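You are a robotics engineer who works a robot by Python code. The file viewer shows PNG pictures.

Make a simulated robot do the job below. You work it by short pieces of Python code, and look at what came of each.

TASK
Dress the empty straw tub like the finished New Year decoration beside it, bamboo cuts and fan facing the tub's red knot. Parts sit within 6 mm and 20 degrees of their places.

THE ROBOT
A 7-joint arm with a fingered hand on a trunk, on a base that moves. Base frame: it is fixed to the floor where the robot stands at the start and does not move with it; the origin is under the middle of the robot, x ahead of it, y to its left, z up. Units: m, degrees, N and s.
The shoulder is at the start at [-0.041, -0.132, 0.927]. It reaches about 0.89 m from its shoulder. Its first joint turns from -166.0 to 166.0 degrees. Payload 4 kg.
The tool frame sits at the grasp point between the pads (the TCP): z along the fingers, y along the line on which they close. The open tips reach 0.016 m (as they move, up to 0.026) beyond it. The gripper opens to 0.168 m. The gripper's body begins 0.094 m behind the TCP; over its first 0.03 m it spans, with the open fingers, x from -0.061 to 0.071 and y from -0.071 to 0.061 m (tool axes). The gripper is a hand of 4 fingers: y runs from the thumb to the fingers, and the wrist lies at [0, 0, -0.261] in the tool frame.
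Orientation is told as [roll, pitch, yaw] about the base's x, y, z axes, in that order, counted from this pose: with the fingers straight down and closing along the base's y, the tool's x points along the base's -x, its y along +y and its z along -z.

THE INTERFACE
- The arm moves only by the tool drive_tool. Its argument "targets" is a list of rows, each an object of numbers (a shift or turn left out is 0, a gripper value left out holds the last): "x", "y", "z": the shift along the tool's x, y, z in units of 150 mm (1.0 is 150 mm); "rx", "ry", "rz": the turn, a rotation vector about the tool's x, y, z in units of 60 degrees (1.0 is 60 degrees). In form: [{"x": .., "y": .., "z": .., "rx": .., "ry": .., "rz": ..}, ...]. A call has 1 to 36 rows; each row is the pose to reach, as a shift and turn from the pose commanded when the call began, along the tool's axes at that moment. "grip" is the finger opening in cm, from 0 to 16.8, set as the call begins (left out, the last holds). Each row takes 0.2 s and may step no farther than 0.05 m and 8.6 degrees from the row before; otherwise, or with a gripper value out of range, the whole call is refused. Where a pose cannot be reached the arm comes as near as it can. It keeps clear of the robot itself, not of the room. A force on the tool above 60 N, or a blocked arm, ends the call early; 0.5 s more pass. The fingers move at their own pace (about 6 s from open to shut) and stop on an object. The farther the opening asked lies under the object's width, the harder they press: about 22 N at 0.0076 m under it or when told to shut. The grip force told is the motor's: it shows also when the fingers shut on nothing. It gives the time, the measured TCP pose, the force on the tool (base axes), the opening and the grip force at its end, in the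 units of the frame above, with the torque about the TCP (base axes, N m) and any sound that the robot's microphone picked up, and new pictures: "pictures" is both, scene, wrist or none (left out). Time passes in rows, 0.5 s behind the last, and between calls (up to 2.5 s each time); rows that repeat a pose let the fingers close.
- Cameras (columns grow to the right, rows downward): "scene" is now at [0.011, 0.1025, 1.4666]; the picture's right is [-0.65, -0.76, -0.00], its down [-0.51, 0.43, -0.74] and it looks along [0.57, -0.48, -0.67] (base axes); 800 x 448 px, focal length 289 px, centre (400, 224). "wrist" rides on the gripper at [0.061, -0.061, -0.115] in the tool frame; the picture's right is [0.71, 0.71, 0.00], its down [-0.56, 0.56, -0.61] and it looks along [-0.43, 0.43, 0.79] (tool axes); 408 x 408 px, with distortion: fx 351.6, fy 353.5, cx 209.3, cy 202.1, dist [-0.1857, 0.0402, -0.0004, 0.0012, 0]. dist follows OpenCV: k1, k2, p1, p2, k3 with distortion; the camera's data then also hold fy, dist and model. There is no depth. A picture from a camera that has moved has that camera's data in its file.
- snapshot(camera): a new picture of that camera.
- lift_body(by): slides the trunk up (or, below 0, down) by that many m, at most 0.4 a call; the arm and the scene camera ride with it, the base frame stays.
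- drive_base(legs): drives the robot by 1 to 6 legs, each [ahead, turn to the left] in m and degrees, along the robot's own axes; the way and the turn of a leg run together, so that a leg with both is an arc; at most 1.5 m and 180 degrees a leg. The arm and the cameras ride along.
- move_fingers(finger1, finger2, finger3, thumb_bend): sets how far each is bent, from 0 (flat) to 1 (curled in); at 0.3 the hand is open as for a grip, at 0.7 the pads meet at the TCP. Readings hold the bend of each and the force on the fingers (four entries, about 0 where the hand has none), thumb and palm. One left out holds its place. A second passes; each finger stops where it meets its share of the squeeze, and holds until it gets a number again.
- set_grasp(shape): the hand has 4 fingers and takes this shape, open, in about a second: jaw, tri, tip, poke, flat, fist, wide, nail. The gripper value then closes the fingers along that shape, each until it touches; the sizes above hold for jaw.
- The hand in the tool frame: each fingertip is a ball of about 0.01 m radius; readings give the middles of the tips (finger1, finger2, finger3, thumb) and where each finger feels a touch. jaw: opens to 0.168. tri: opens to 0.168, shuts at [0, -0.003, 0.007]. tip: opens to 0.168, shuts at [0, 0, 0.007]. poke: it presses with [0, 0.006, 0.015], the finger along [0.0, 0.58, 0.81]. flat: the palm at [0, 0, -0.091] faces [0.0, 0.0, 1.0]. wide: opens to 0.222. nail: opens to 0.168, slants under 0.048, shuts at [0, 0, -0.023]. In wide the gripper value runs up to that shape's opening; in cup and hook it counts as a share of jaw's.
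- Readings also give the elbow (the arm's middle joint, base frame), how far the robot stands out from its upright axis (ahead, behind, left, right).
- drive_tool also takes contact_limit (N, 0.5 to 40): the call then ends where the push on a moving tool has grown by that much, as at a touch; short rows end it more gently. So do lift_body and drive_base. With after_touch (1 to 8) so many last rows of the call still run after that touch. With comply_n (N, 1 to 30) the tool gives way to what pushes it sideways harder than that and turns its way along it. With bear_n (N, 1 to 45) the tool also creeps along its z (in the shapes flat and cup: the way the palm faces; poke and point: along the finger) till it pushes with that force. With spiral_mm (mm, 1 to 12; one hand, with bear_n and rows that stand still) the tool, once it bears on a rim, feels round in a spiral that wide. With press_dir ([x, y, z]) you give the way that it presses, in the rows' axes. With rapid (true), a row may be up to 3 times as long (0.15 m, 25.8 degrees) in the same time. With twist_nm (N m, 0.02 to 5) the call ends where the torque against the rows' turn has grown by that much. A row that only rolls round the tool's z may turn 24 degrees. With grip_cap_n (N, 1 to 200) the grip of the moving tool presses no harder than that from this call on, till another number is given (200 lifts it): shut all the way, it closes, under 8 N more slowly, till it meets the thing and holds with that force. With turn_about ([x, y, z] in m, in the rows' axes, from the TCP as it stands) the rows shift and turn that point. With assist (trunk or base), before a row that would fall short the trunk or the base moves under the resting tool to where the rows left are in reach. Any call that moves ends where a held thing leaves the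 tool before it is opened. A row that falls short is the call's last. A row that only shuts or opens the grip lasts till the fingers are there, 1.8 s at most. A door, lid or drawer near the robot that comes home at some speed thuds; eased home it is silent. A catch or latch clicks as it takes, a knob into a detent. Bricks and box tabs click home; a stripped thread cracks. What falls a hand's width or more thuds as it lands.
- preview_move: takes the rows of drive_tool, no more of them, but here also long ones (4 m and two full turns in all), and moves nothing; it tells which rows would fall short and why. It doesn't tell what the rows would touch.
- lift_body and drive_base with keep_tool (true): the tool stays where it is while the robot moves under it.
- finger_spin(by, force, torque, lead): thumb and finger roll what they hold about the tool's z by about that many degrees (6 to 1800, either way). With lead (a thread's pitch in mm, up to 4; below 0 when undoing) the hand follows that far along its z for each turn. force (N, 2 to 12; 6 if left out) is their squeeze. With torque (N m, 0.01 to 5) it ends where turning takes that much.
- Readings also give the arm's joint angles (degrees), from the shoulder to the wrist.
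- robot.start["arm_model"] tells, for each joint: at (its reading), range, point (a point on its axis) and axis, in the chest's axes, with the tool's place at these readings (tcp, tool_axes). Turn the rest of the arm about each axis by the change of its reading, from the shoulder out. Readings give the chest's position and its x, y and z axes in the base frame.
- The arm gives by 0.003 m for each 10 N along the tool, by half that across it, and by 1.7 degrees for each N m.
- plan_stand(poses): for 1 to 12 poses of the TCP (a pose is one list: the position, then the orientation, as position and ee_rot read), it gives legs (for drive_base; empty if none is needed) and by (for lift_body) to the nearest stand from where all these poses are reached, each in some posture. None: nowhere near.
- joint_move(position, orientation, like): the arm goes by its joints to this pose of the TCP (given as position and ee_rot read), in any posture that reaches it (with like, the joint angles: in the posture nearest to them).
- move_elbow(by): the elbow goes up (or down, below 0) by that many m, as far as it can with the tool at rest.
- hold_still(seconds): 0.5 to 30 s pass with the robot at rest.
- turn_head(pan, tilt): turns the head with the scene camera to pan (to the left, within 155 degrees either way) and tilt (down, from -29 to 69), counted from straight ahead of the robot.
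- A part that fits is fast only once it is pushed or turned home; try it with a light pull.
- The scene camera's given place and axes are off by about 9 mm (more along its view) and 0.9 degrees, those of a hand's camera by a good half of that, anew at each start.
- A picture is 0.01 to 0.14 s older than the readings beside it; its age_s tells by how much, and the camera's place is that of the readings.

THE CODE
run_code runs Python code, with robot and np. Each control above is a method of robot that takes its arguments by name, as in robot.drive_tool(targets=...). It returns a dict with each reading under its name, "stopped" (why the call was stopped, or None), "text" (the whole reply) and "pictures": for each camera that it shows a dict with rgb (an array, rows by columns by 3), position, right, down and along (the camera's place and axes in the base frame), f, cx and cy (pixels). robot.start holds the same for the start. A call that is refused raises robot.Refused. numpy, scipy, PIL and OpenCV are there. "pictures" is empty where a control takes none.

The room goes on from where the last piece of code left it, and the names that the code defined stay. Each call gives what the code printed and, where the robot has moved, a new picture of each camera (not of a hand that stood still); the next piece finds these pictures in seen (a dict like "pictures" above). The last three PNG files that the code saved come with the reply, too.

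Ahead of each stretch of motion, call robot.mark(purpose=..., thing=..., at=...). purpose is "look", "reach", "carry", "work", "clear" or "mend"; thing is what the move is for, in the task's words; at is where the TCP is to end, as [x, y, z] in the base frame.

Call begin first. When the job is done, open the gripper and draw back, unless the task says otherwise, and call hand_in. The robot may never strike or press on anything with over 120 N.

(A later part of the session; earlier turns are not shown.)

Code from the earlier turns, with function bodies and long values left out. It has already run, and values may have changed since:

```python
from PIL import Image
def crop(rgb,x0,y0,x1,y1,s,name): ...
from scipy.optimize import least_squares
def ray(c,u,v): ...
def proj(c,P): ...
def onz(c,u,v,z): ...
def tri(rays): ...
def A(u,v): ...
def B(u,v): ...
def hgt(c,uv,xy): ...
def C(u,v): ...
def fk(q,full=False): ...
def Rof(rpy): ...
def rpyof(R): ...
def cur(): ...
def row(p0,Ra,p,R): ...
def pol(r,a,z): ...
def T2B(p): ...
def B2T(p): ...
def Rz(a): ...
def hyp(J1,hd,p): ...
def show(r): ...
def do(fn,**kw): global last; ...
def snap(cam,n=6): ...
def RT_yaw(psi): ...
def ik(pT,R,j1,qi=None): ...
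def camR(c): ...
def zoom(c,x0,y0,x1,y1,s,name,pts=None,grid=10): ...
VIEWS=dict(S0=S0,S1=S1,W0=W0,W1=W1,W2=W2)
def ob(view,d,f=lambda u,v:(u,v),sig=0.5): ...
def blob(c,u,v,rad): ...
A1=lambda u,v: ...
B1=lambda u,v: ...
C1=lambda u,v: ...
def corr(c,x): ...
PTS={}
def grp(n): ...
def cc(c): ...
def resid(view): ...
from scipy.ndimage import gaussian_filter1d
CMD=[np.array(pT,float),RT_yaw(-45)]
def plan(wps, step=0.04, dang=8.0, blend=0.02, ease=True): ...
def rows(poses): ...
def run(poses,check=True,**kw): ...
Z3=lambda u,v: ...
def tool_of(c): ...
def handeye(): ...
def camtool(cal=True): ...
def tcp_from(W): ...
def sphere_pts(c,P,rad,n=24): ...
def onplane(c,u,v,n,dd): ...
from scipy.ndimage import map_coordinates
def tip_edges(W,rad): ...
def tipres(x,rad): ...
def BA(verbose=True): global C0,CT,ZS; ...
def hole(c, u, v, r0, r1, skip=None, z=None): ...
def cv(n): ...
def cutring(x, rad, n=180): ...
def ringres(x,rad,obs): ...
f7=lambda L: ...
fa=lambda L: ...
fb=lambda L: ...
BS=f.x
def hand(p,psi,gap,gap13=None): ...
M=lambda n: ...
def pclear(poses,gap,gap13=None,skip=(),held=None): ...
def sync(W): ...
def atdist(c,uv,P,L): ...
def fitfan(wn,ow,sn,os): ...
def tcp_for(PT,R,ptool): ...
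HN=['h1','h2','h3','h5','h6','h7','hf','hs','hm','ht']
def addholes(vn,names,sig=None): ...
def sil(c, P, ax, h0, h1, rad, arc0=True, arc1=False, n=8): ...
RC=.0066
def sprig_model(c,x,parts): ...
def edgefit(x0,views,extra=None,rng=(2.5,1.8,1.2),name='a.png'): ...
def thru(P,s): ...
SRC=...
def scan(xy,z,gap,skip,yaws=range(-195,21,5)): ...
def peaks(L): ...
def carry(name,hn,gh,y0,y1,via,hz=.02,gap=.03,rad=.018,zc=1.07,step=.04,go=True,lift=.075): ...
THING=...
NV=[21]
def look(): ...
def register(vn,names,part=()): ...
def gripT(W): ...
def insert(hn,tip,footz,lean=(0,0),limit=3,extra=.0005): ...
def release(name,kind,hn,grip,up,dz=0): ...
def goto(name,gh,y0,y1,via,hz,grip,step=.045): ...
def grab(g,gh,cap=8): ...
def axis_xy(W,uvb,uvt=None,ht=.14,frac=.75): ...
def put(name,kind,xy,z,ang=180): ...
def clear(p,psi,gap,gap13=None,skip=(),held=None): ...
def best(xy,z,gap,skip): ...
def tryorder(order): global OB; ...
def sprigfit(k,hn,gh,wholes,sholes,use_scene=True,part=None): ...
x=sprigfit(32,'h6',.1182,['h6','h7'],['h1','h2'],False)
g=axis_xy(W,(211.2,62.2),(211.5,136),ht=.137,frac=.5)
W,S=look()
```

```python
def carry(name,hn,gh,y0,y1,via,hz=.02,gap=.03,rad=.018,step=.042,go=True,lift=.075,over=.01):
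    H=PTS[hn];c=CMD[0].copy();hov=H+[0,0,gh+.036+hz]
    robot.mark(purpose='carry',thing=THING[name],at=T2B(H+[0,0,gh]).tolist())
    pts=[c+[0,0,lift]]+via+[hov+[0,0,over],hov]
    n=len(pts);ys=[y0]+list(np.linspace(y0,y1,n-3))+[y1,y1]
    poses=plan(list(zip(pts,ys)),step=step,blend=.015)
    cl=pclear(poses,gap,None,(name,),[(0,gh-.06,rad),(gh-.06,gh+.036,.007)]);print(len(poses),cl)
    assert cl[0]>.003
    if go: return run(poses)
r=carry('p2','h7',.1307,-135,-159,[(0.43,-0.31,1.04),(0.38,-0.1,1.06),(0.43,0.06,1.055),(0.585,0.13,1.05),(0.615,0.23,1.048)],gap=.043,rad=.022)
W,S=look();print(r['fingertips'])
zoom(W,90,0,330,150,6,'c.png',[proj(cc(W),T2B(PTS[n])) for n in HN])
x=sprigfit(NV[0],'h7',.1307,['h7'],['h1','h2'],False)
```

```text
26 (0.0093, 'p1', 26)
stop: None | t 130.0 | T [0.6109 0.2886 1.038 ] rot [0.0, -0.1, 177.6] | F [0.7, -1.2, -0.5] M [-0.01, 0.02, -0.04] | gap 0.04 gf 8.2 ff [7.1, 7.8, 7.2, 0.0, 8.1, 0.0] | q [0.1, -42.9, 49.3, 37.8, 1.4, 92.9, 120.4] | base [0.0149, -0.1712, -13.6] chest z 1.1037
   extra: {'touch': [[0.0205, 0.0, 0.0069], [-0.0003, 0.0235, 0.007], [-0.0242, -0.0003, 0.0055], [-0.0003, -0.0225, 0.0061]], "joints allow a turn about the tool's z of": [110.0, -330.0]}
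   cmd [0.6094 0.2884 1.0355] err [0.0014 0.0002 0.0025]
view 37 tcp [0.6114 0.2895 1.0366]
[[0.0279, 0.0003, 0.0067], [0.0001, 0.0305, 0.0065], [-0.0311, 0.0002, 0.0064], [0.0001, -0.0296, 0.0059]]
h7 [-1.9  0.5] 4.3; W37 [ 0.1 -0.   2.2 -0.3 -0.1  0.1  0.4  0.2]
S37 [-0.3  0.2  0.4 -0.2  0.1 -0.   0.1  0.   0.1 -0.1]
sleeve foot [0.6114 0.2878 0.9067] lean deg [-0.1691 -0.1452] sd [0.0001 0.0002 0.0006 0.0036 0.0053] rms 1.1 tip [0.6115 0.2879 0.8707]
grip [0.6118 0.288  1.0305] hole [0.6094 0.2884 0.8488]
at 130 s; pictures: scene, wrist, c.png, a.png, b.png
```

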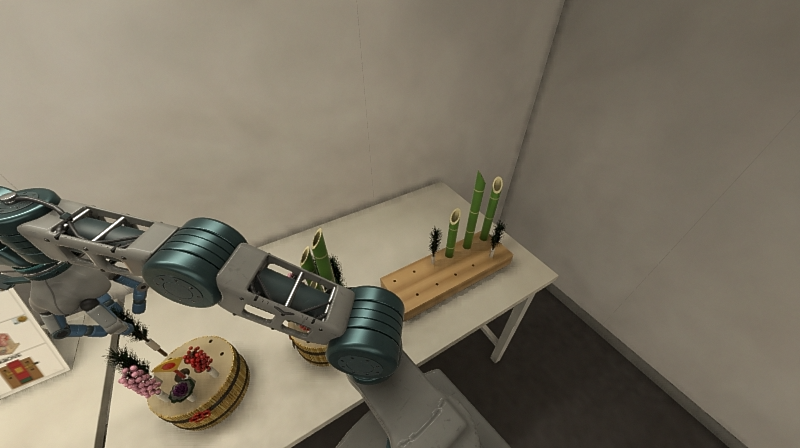

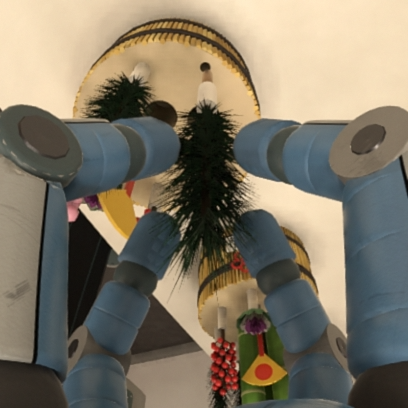

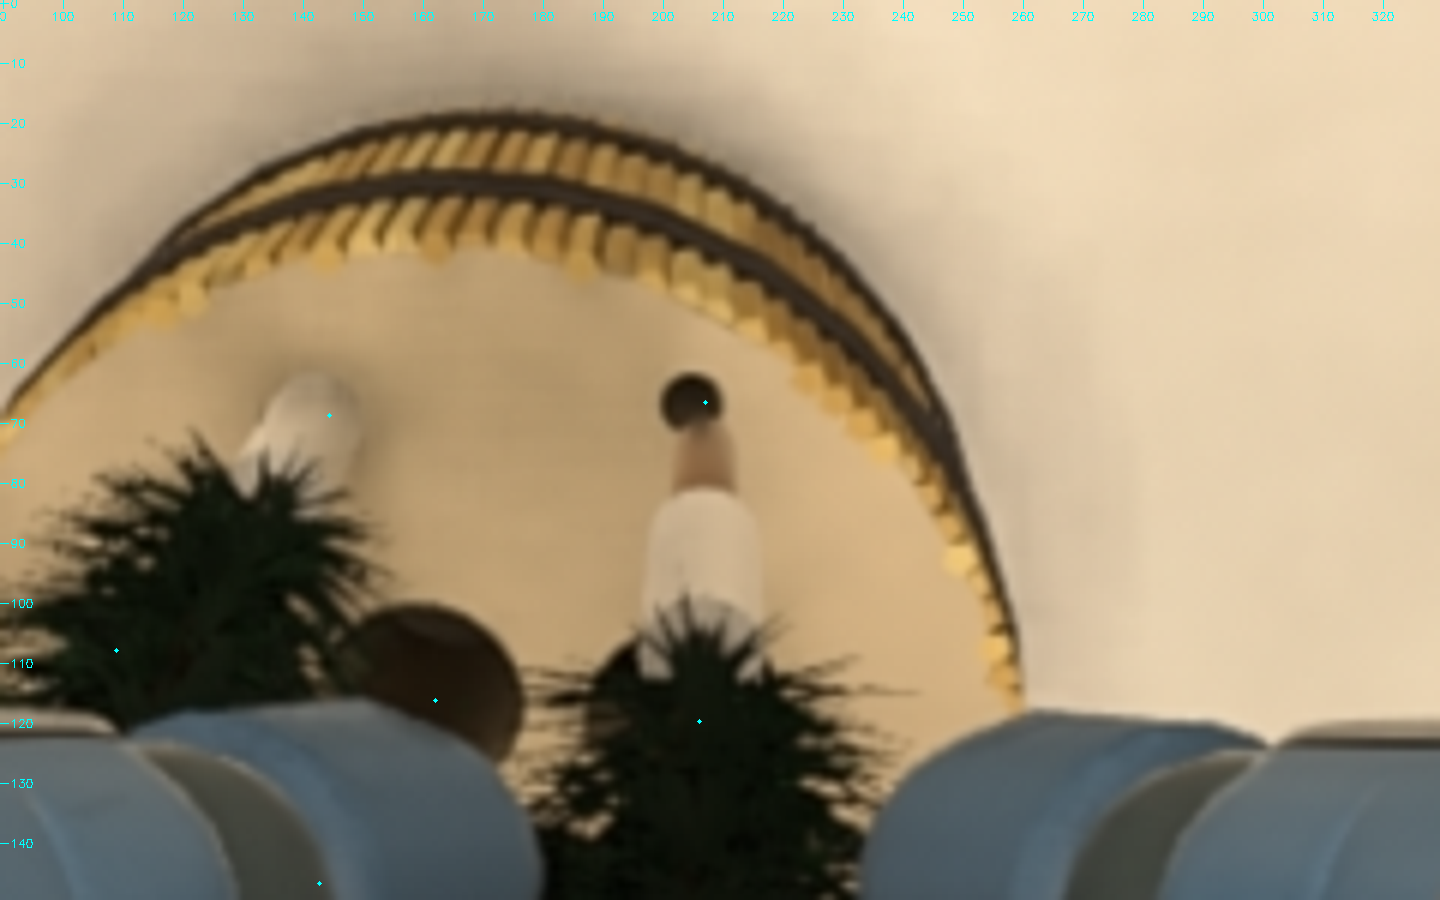

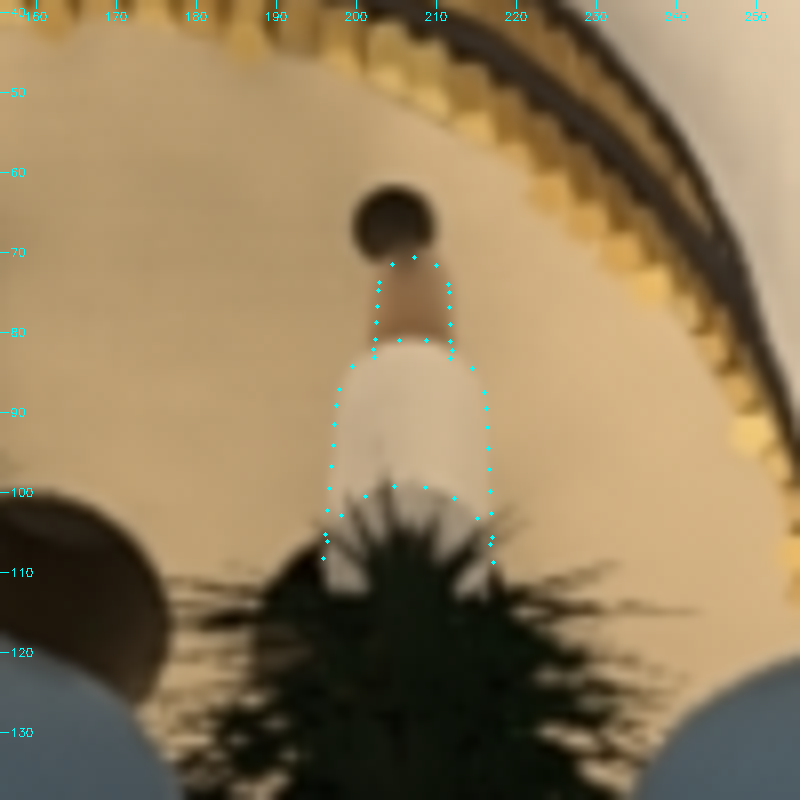

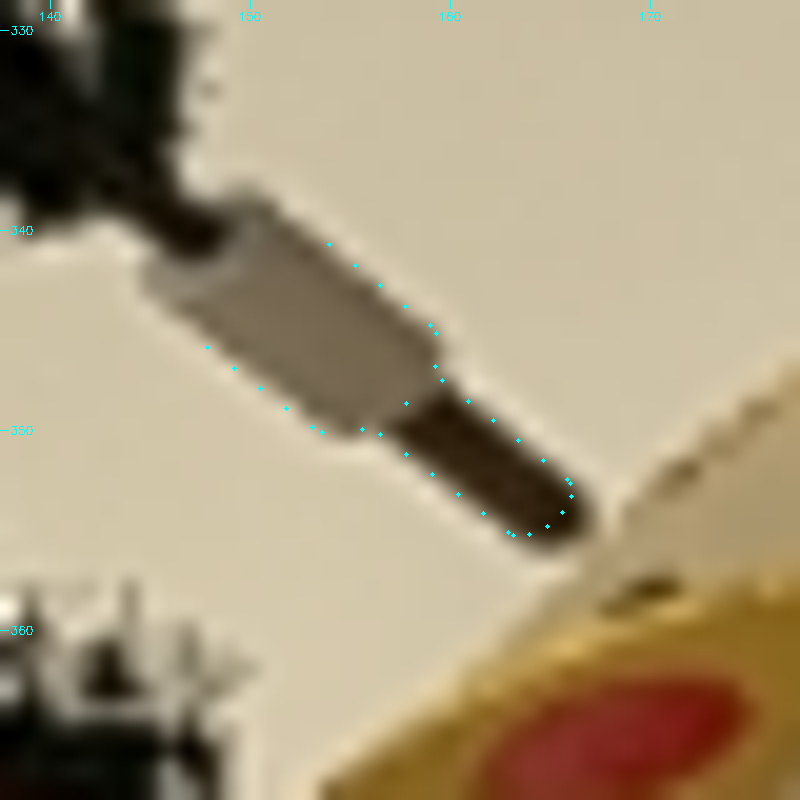

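```python
W,S=insert('h7',x[:2]-.034*x[3:],x[2],x[3:],extra=.0005)
```

```text
stop: stopped in row 12: the force on the tool changed by as much as was asked; the commanded pose now lies on the row's line, as far along as the tool got | t 133.4 | T [0.6098 0.2897 0.9791] rot [-0.1, 0.0, 177.6] | F [0.0, -0.3, 0.5] M [0.0, 0.03, -0.02] | gap 0.0406 gf 8.3 ff [7.5, 7.3, 7.8, 0.0, 8.1, 0.1] | q [11.2, -58.0, 60.1, 29.5, 11.7, 90.4, 114.1] | base [0.0149, -0.1712, -13.6] chest z 1.1037
   extra: {'touch': [[0.021, 0.0003, 0.0076], [0.0006, 0.0223, 0.006], [-0.0244, -0.0001, 0.0058], [0.0002, -0.0211, 0.0056]], "joints allow a turn about the tool's z of": [130.0, -360.0], 'stopped in row 12': "the force on the tool changed by as much as was asked; the commanded pose now lies on the row's line, as far along as the tool got"}
   (cmd reset from reading)
   cmd [0.6098 0.2897 0.9791] err [0. 0. 0.]
view 38 tcp [0.6079 0.29   0.9796]
at 133 s; pictures: scene, wrist, a.png
```

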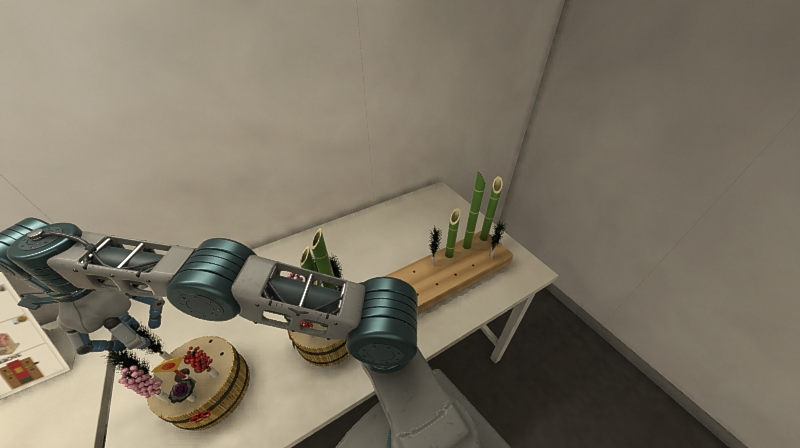

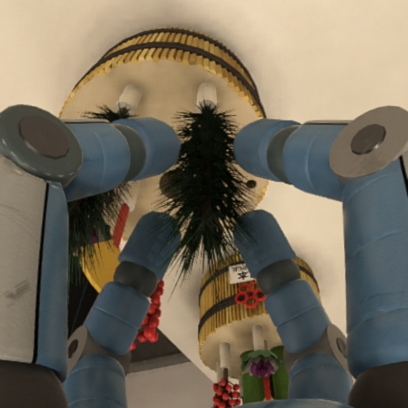

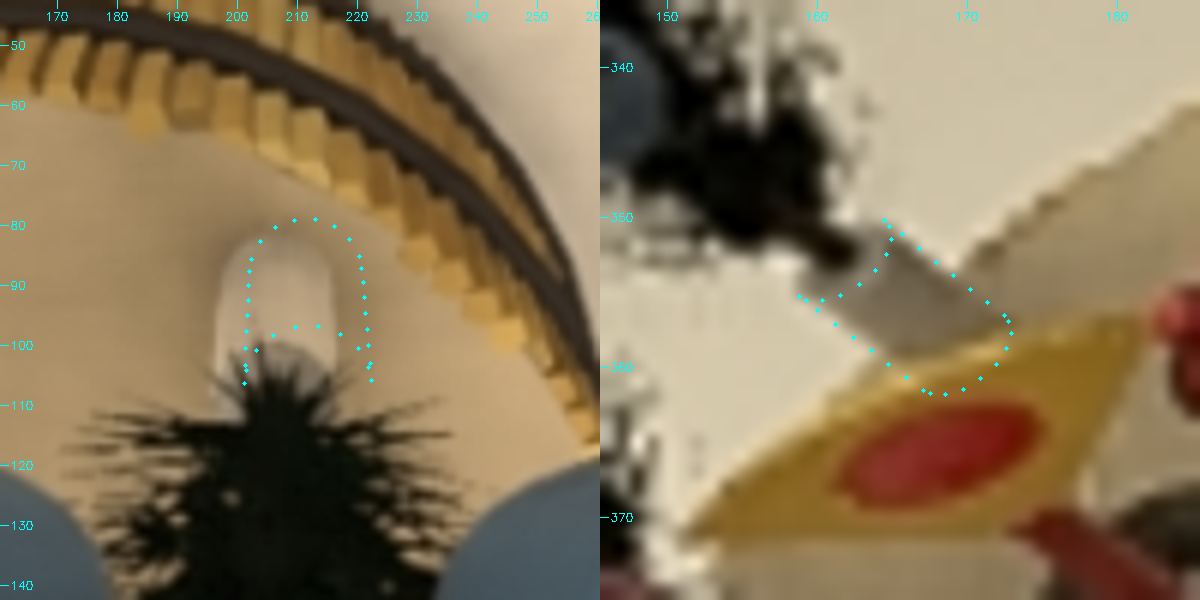

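```python
release('p2','pine','h7',5.6,.068)
W,S=look();zoom(W,40,0,340,230,4,'a.png',grid=20)
g=SRC['p3'][:2]
poses=plan(list(zip([(0.49,0.17,1.05),(0.39,-0.02,1.055),(0.41,-0.26,1.05),(0.51,-0.41,1.045),(*g,1.03),(*g,.978)],[-155,-150,-145,-135,-135,-135])),step=.045)
print(pclear(poses,.056),robot.preview_move(targets=rows(poses))['text'])
```

```text
stop: None | t 135.5 | T [0.6075 0.2903 1.0467] rot [-0.1, -0.1, 177.7] | F [-0.6, 0.1, -0.9] M [0.04, -0.04, 0.01] | gap 0.0566 gf 0.2 ff [0.0, 0.1, 0.0, 0.1, 0.0, 0.0] | q [-7.2, -35.3, 43.7, 45.5, 9.0, 90.8, 112.5] | base [0.0149, -0.1712, -13.6] chest z 1.1038
   extra: {"joints allow a turn about the tool's z of": [100.0, -320.0]}
   cmd [0.6098 0.2897 1.0471] err [-0.0022  0.0007 -0.0004]
view 39 tcp [0.606  0.2903 1.0463]
(0.0164, 'p3', 23) every row is in reach
fingertips at the last pose, as now bent (base frame): [[0.379, -0.636, 0.972], [0.357, -0.685, 0.972], [0.309, -0.663, 0.973], [0.329, -0.614, 0.972]]
at 135 s; pictures: scene, wrist, a.png
```

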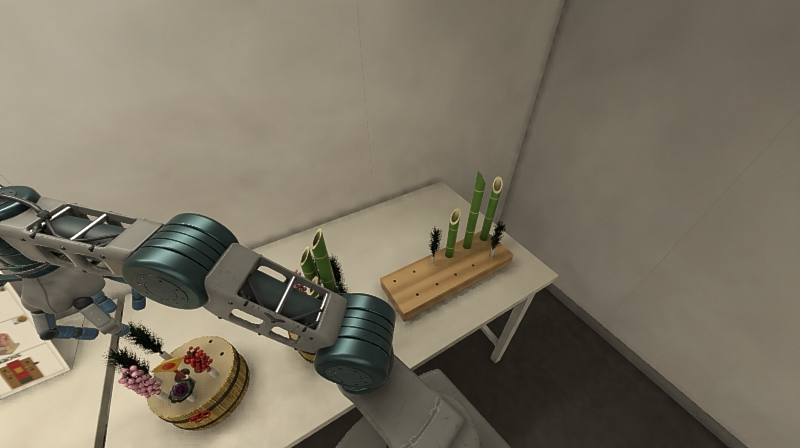

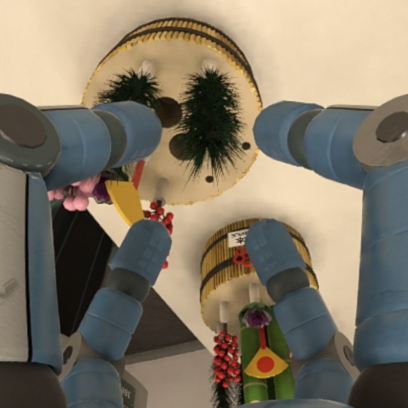

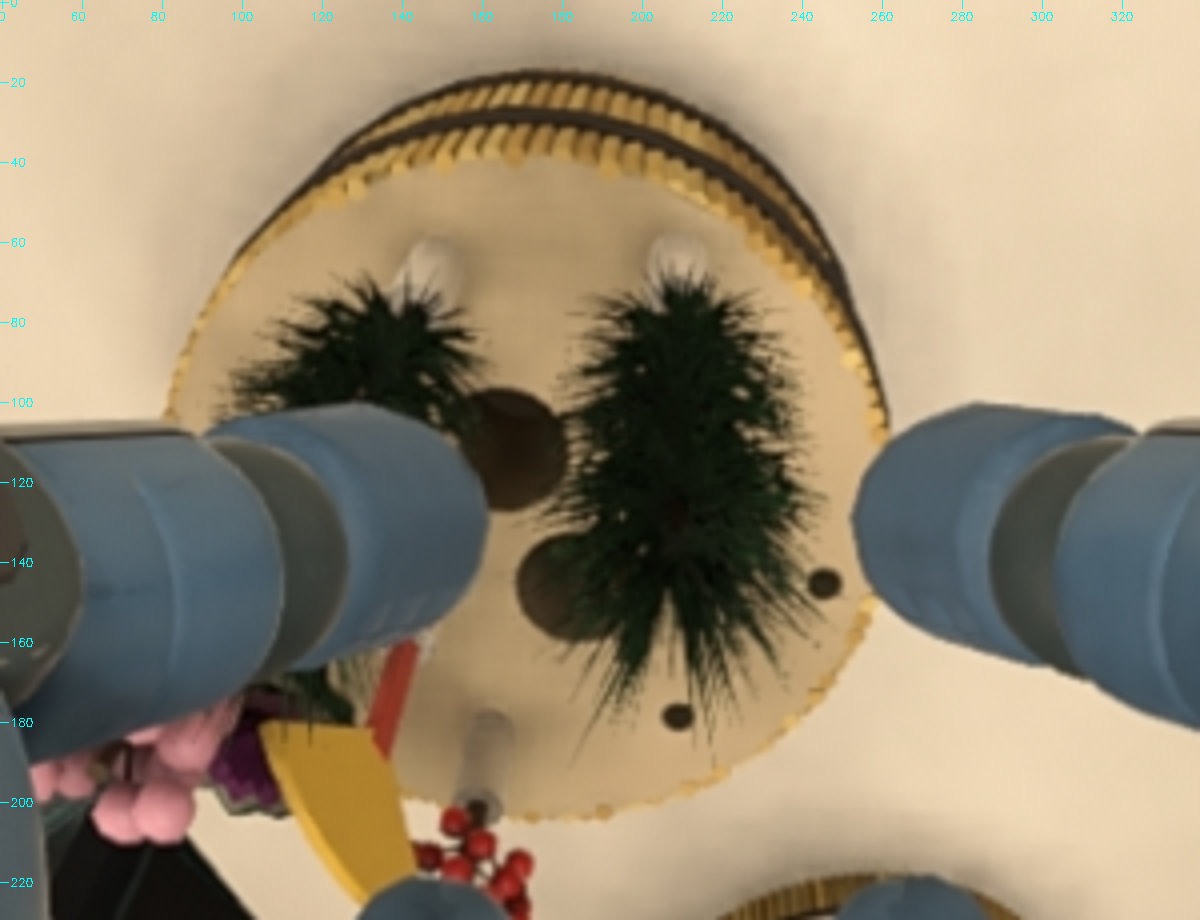

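```python
sync(W)
W,S=goto('p3',.13,-159,-135,[(0.49,0.17,1.048),(0.39,-0.02,1.05),(0.41,-0.26,1.05),(0.51,-0.42,1.045)],.19,5.6)
```

```text
23 (0.0164, 'p3', 23)
stop: None | t 140.5 | T [ 0.576  -0.4607  0.9812] rot [0.0, -0.1, -158.8] | F [0.9, 1.1, 0.0] M [0.01, 0.02, -0.02] | gap 0.0566 gf 0.1 ff [0.1, 0.0, 0.1, 0.1, 0.0, 0.0] | q [77.2, -43.3, 22.1, 93.5, 0.3, 64.5, 21.1] | base [0.0148, -0.1712, -13.6] chest z 1.1038
   extra: {"joints allow a turn about the tool's z of": [160.0, -190.0]}
   cmd [ 0.5762 -0.4593  0.978 ] err [-0.0002 -0.0014  0.0032]
view 40 tcp [ 0.5751 -0.4595  0.9813]
at 140 s; pictures: scene, wrist, b.png
```

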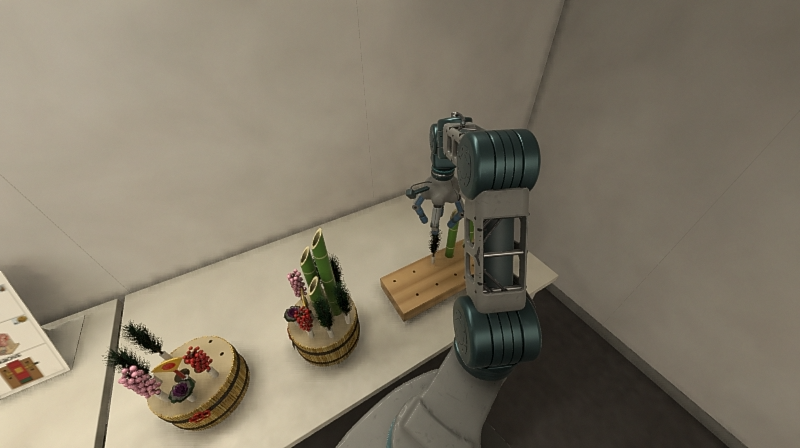

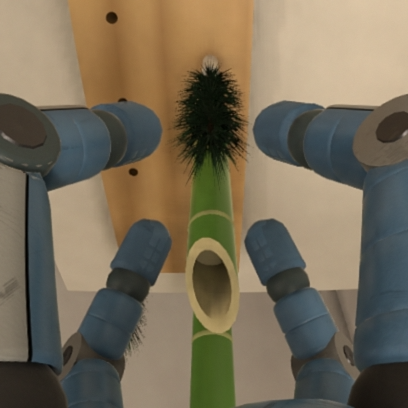

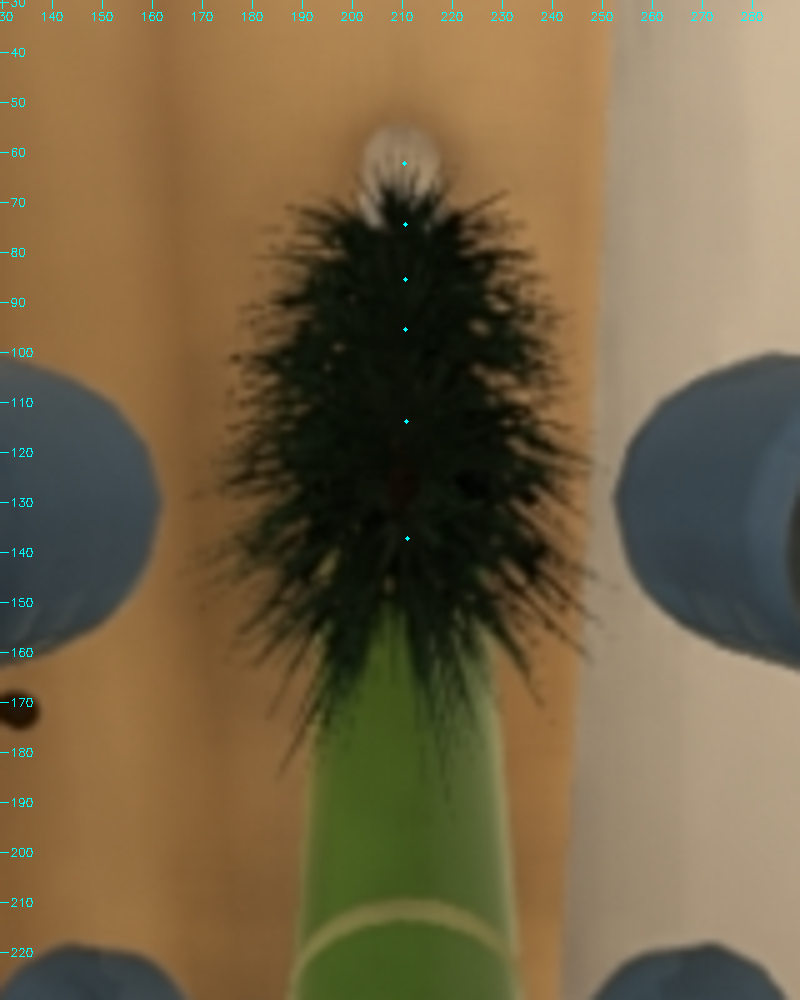

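```python
Wbs=W
g=axis_xy(W,(209.8,61.7),(209.8,134),ht=.137,frac=.5)
assert np.linalg.norm(g-SRC['p3'][:2])<.004
grab(g,.137);W,S=look()
```

```text
base [ 0.5766 -0.4594  0.788 ] top [ 0.5765 -0.4594  0.925 ]
stop: None | t 142.2 | T [ 0.579  -0.459   0.9235] rot [0.0, -0.1, -158.8] | F [-0.1, -0.2, -0.9] M [-0.02, 0.0, -0.01] | gap 0.0566 gf 0.0 ff [0.1, 0.1, 0.0, 0.1, 0.0, 0.0] | q [77.1, -43.5, 27.3, 97.8, 0.3, 54.9, 21.5] | base [0.0149, -0.1712, -13.6] chest z 1.1038
   extra: {"joints allow a turn about the tool's z of": [160.0, -190.0]}
   cmd [ 0.5766 -0.4594  0.925 ] err [ 0.0025  0.0004 -0.0015]
stop: None | t 143.5 | T [ 0.579  -0.4591  0.9234] rot [0.0, -0.1, -158.8] | F [0.0, -0.3, -0.1] M [-0.03, -0.02, 0.0] | gap 0.0413 gf 8.0 ff [7.5, 7.3, 7.5, 0.1, 7.2, 0.1] | q [77.1, -43.5, 27.3, 97.8, 0.3, 54.9, 21.5] | base [0.0149, -0.1712, -13.6] chest z 1.1038
   extra: {'mean force': [-0.14, -0.1, 0.14], 'touch': [[0.0209, -0.0003, 0.0077], [0.0004, 0.0229, 0.0061], [-0.0226, -0.0003, 0.0057], [0.0, -0.0226, 0.006]], "joints allow a turn about the tool's z of": [160.0, -190.0]}
[[0.0287, -0.0003, 0.0075], [-0.0004, 0.0301, 0.0067], [-0.0306, 0.0002, 0.0058], [0.0003, -0.029, 0.0059]] [0.61, 0.6, 0.6, 0.6]
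view 41 tcp [ 0.5783 -0.4582  0.9242]
at 144 s; pictures: scene, wrist
```

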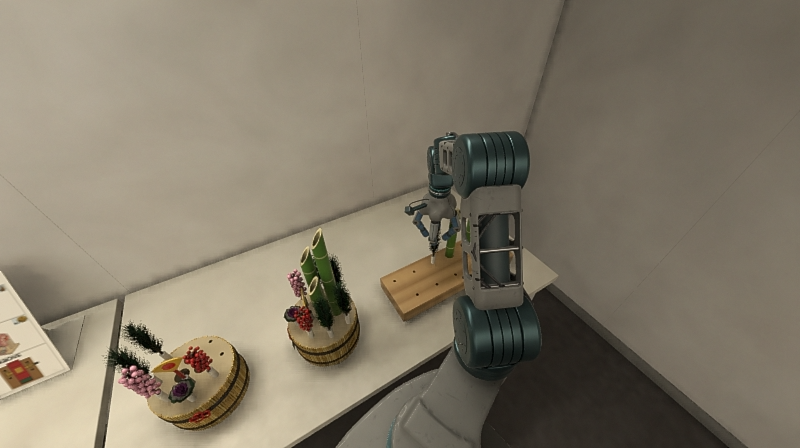

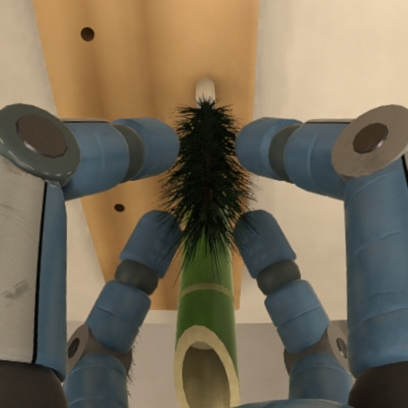

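```python
r=carry('p3','h1',.136,-135,-135,[(0.43,-0.35,1.045),(0.38,-0.1,1.06),(0.43,0.06,1.06),(0.57,0.125,1.056)],gap=.043,rad=.022)
W,S=look();print(r['fingertips'])
zoom(W,90,0,330,150,6,'c.png',[proj(cc(W),T2B(PTS[n])) for n in HN])
PS=[(0,.03,RC,True,False,6),(-.033,-.008,.0035,False,False,6)]
x=sprigfit(NV[0],'h1',.136,['h1','h2'],['h2'],False)
```

```text
25 (0.0222, 'bs', 1)
stop: None | t 148.9 | T [0.6112 0.2032 1.0386] rot [0.0, -0.2, -158.8] | F [-0.1, -0.1, -0.4] M [-0.02, 0.0, 0.0] | gap 0.0416 gf 8.0 ff [7.5, 7.2, 7.5, 0.1, 7.1, 0.0] | q [10.1, -48.5, 32.9, 65.1, -0.2, 82.3, 94.0] | base [0.0149, -0.1712, -13.6] chest z 1.1036
   extra: {'touch': [[0.0212, -0.0006, 0.007], [-0.0002, 0.0229, 0.0058], [-0.0237, -0.0001, 0.0058], [-0.0002, -0.0215, 0.0066]], "joints allow a turn about the tool's z of": [80.0, -330.0]}
   cmd [0.6098 0.2003 1.0409] err [ 0.0014  0.0028 -0.0023]
view 42 tcp [0.6121 0.2024 1.0373]
[[0.0287, -0.0003, 0.0075], [-0.0004, 0.0301, 0.0067], [-0.0306, 0.0002, 0.0058], [0.0003, -0.029, 0.0059]]
h1 [-0.9  0.3] 4.4; h2 [-0.8  0.6] 4.3; W42 [ 0.2 -0.7 -0.1  0.9  0.9  0.5 -0.2 -0.2  0.4 -0.2]
S42 [ 0.   0.   0.1  0.   0.  -0.   0.1 -0. ]
sleeve foot [0.6099 0.1999 0.9017] lean deg [0.9907 0.4115] sd [0.0001 0.0002 0.0006 0.0036 0.0047] rms 0.8 tip [0.6093 0.1996 0.8657]
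grip [0.6125 0.2011 1.0316] hole [0.6098 0.2003 0.8489]
at 149 s; pictures: scene, wrist, c.png, a.png, b.png
```

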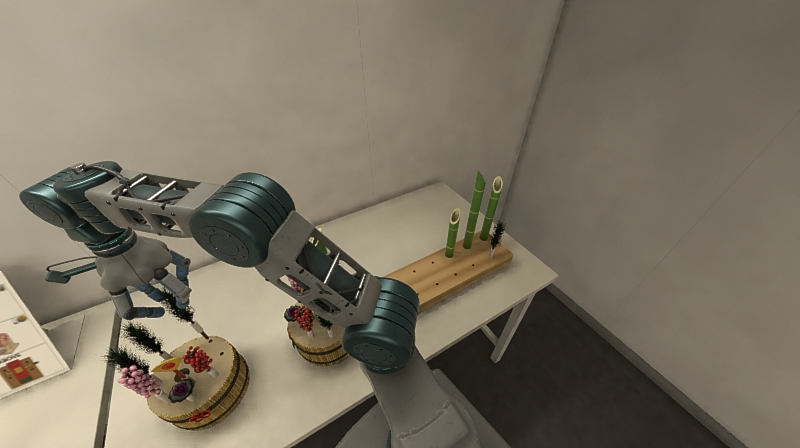

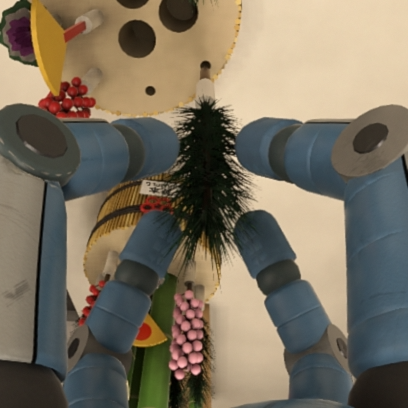

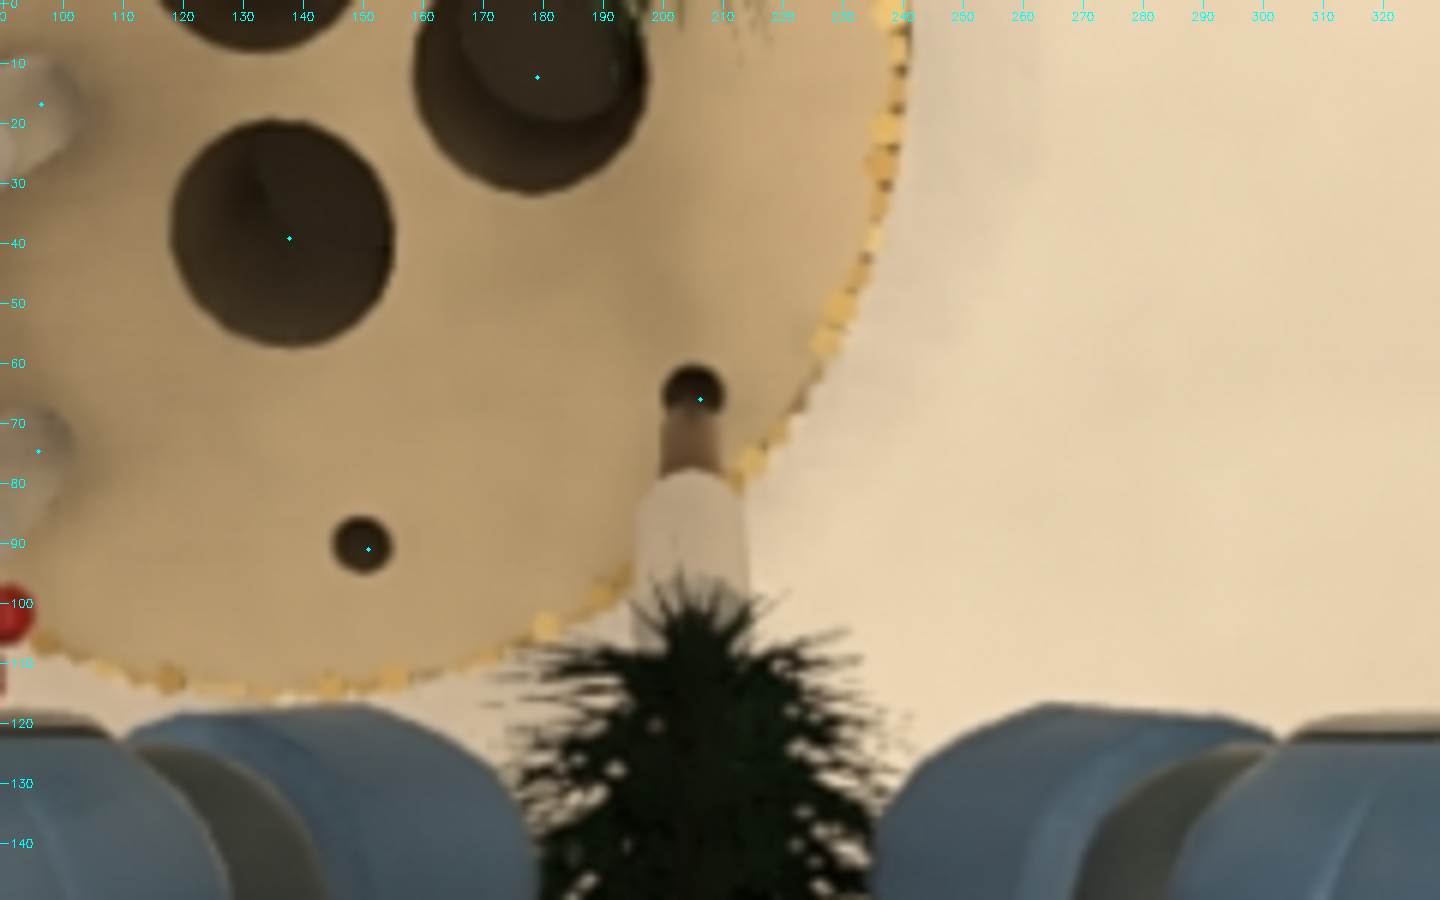

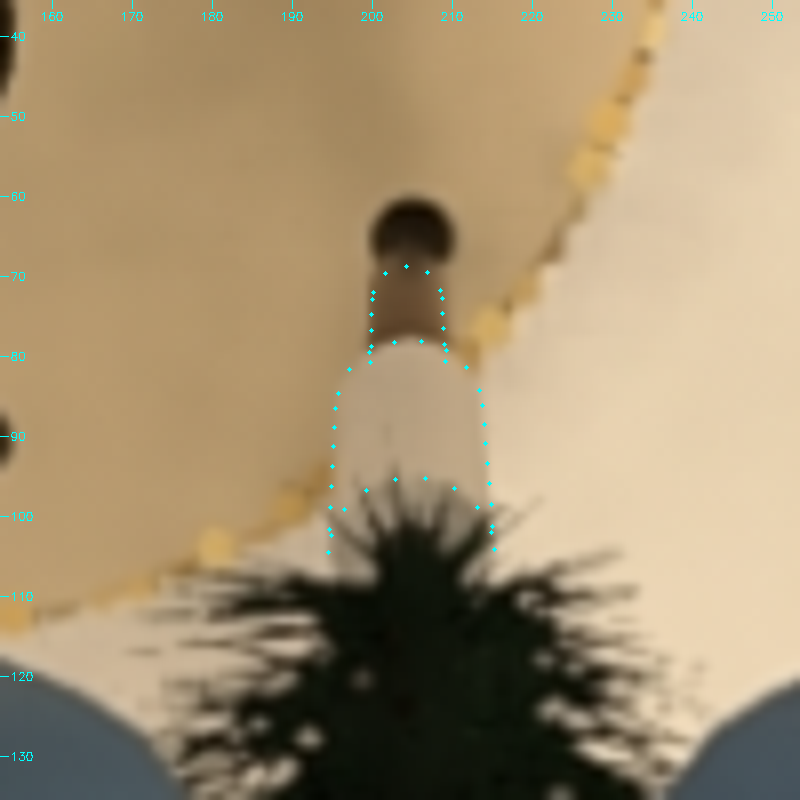

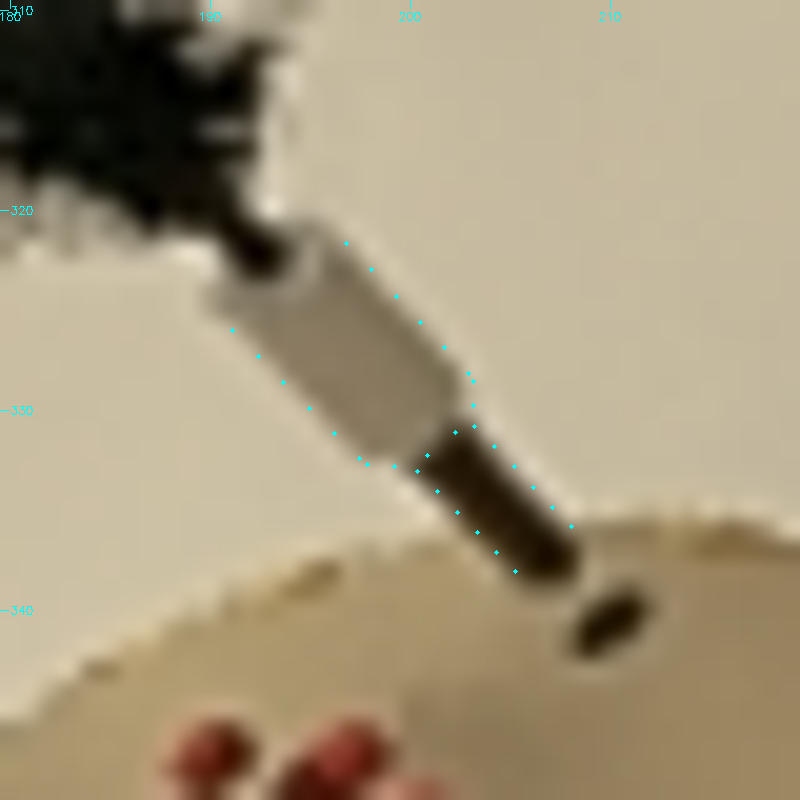

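```python
W,S=insert('h1',(.6093,.2000),x[2],x[3:]*1.5,extra=.001)
```

```text
stop: stopped in row 11: the force on the tool changed by as much as was asked; the commanded pose now lies on the row's line, as far along as the tool got | t 151.9 | T [0.6114 0.1998 0.9856] rot [0.0, 0.0, -158.8] | F [-0.1, 0.0, 1.0] M [0.0, -0.05, 0.0] | gap 0.0417 gf 8.1 ff [7.6, 7.3, 7.7, 0.1, 7.5, 0.0] | q [12.7, -51.7, 35.2, 72.0, -0.1, 72.9, 94.4] | base [0.0149, -0.1712, -13.6] chest z 1.1035
   extra: {'touch': [[0.0206, -0.0004, 0.006], [0.0001, 0.0234, 0.006], [-0.0224, 0.0001, 0.0064], [0.0, -0.0221, 0.0058]], "joints allow a turn about the tool's z of": [80.0, -340.0], 'stopped in row 11': "the force on the tool changed by as much as was asked; the commanded pose now lies on the row's line, as far along as the tool got"}
   (cmd reset from reading)
   cmd [0.6114 0.1998 0.9856] err [0. 0. 0.]
view 43 tcp [0.612  0.1997 0.9858]
at 152 s; pictures: scene, wrist, a.png
```

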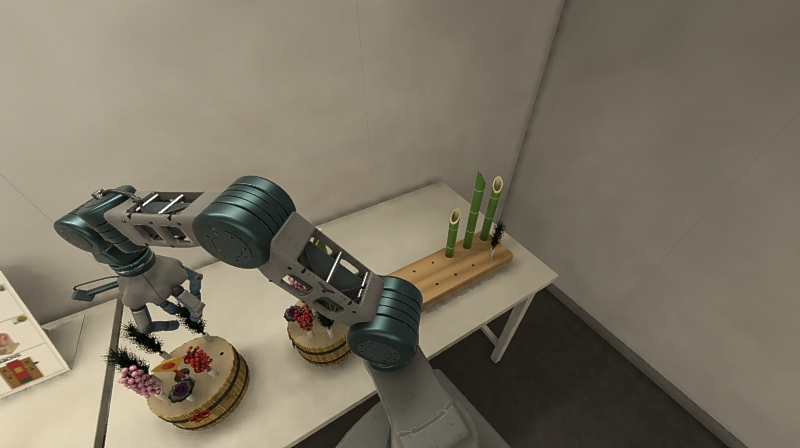

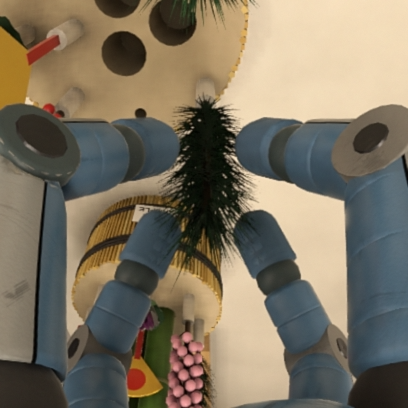

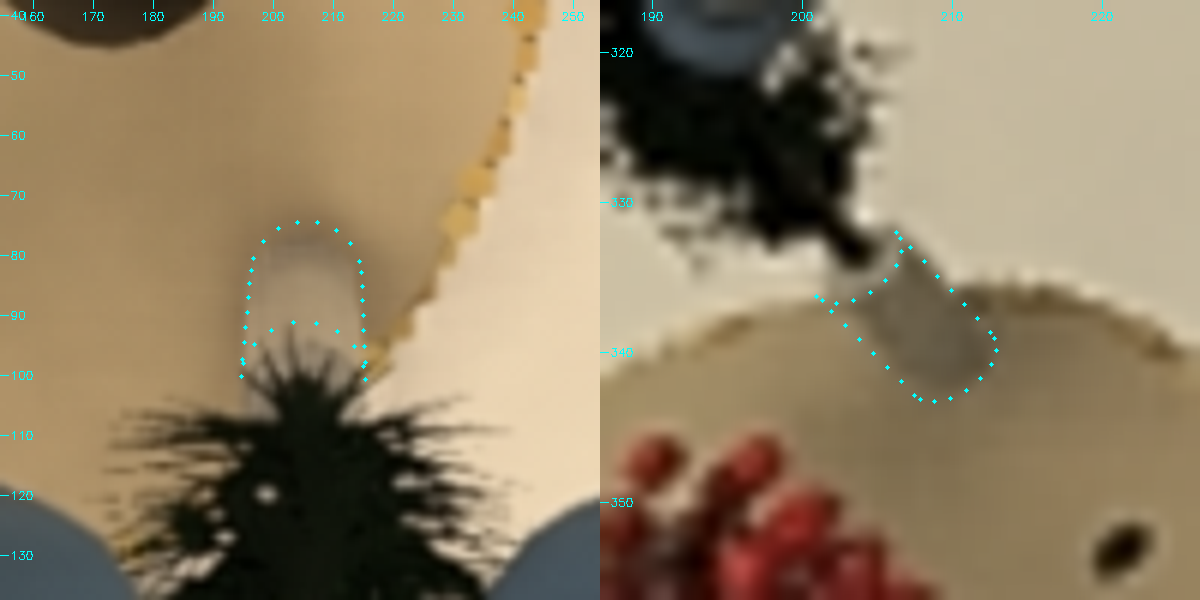

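```python
release('p3','pine','h1',5.6,.062)
W,S=look();zoom(W,0,0,300,230,4,'c.png',grid=20)
def ringfit(x0,cams,fix=None,rng=(5,3,1.5),name='a.png',inner=None):
    x=np.array(x0,float)
    def mod(c,x):
        uv=proj(c,cutring(x[:5],x[5],48));t=np.roll(uv,-1,0)-np.roll(uv,1,0);t/=np.linalg.norm(t,axis=1)[:,None];return uv,np.stack([-t[:,1],t[:,0]],1)
    for R_ in rng:
        D=[]
        for c in cams:
            uv,nn=mod(c,x);nn*=np.sign(((uv-uv.mean(0))*nn).sum(1))[:,None];s=np.arange(-R_-1,R_+1.01,.1)*(1 if c['cam']=='wrist' else .5);U=uv[:,None]+s[None,:,None]*nn[:,None];g=c['rgb'].astype(float)
            ch=g[:,:,0]-.8*g[:,:,2];pr=map_coordinates(ch,[U[...,1],U[...,0]],order=3);G=-gaussian_filter1d(pr,4,axis=1,order=1)[:,10:-10];i=G.argmax(1)
            D.append((U[np.arange(len(i)),i+10],nn,np.clip(G.max(1)/2,0,1)*((i>0)&(i<G.shape[1]-1))))
        def res(y):
            o=[((mod(c,y)[0]-E)*nn).sum(1)*w/.5 for c,(E,nn,w) in zip(cams,D)]
            return np.concatenate(o+([fix(y)] if fix else []))
        f=least_squares(res,x,x_scale=[.001,.001,.001,3,.05,.001],loss='cauchy',f_scale=2);x=f.x
    print(x,np.sqrt(np.diag(np.linalg.inv(f.jac.T@f.jac))),np.sqrt(np.mean(f.fun**2)).round(2));ims=[]
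    for c in cams:
        uv=mod(c,x)[0];hw=60 if c['cam']=='wrist' else 20;m=np.clip(uv.mean(0).astype(int),hw,np.array(c['rgb'].shape[1::-1])-hw);ims.append(zoom(c,m[0]-hw,m[1]-hw,m[0]+hw,m[1]+hw,240//hw,None,uv,grid=20))
    Image.fromarray(np.hstack(ims)).save(name);return x
BS=ringfit(BS+[0,0,.001,0,0,0],[cc(VIEWS['W40']),cc(VIEWS['W35']),cv('W25'),cv('W2')])
```

```text
stop: None | t 154.0 | T [0.6104 0.2009 1.0476] rot [0.0, 0.0, -158.8] | F [-0.2, -0.2, -0.2] M [0.01, 0.01, -0.01] | gap 0.0573 gf 0.1 ff [0.0, 0.1, 0.0, 0.1, 0.1, 0.1] | q [8.8, -46.9, 31.5, 65.5, -0.1, 83.2, 93.5] | base [0.0149, -0.1712, -13.6] chest z 1.1035
   extra: {"joints allow a turn about the tool's z of": [80.0, -330.0]}
   cmd [0.6114 0.1998 1.0476] err [-0.001   0.0011  0.    ]
view 44 tcp [0.6094 0.2016 1.0476]
[  0.5757  -0.529    0.9657 110.0627   1.5025   0.0149] [0.0001 0.0001 0.0001 0.3127 0.0115 0.0001] 0.68
at 154 s; pictures: scene, wrist, c.png, a.png
```

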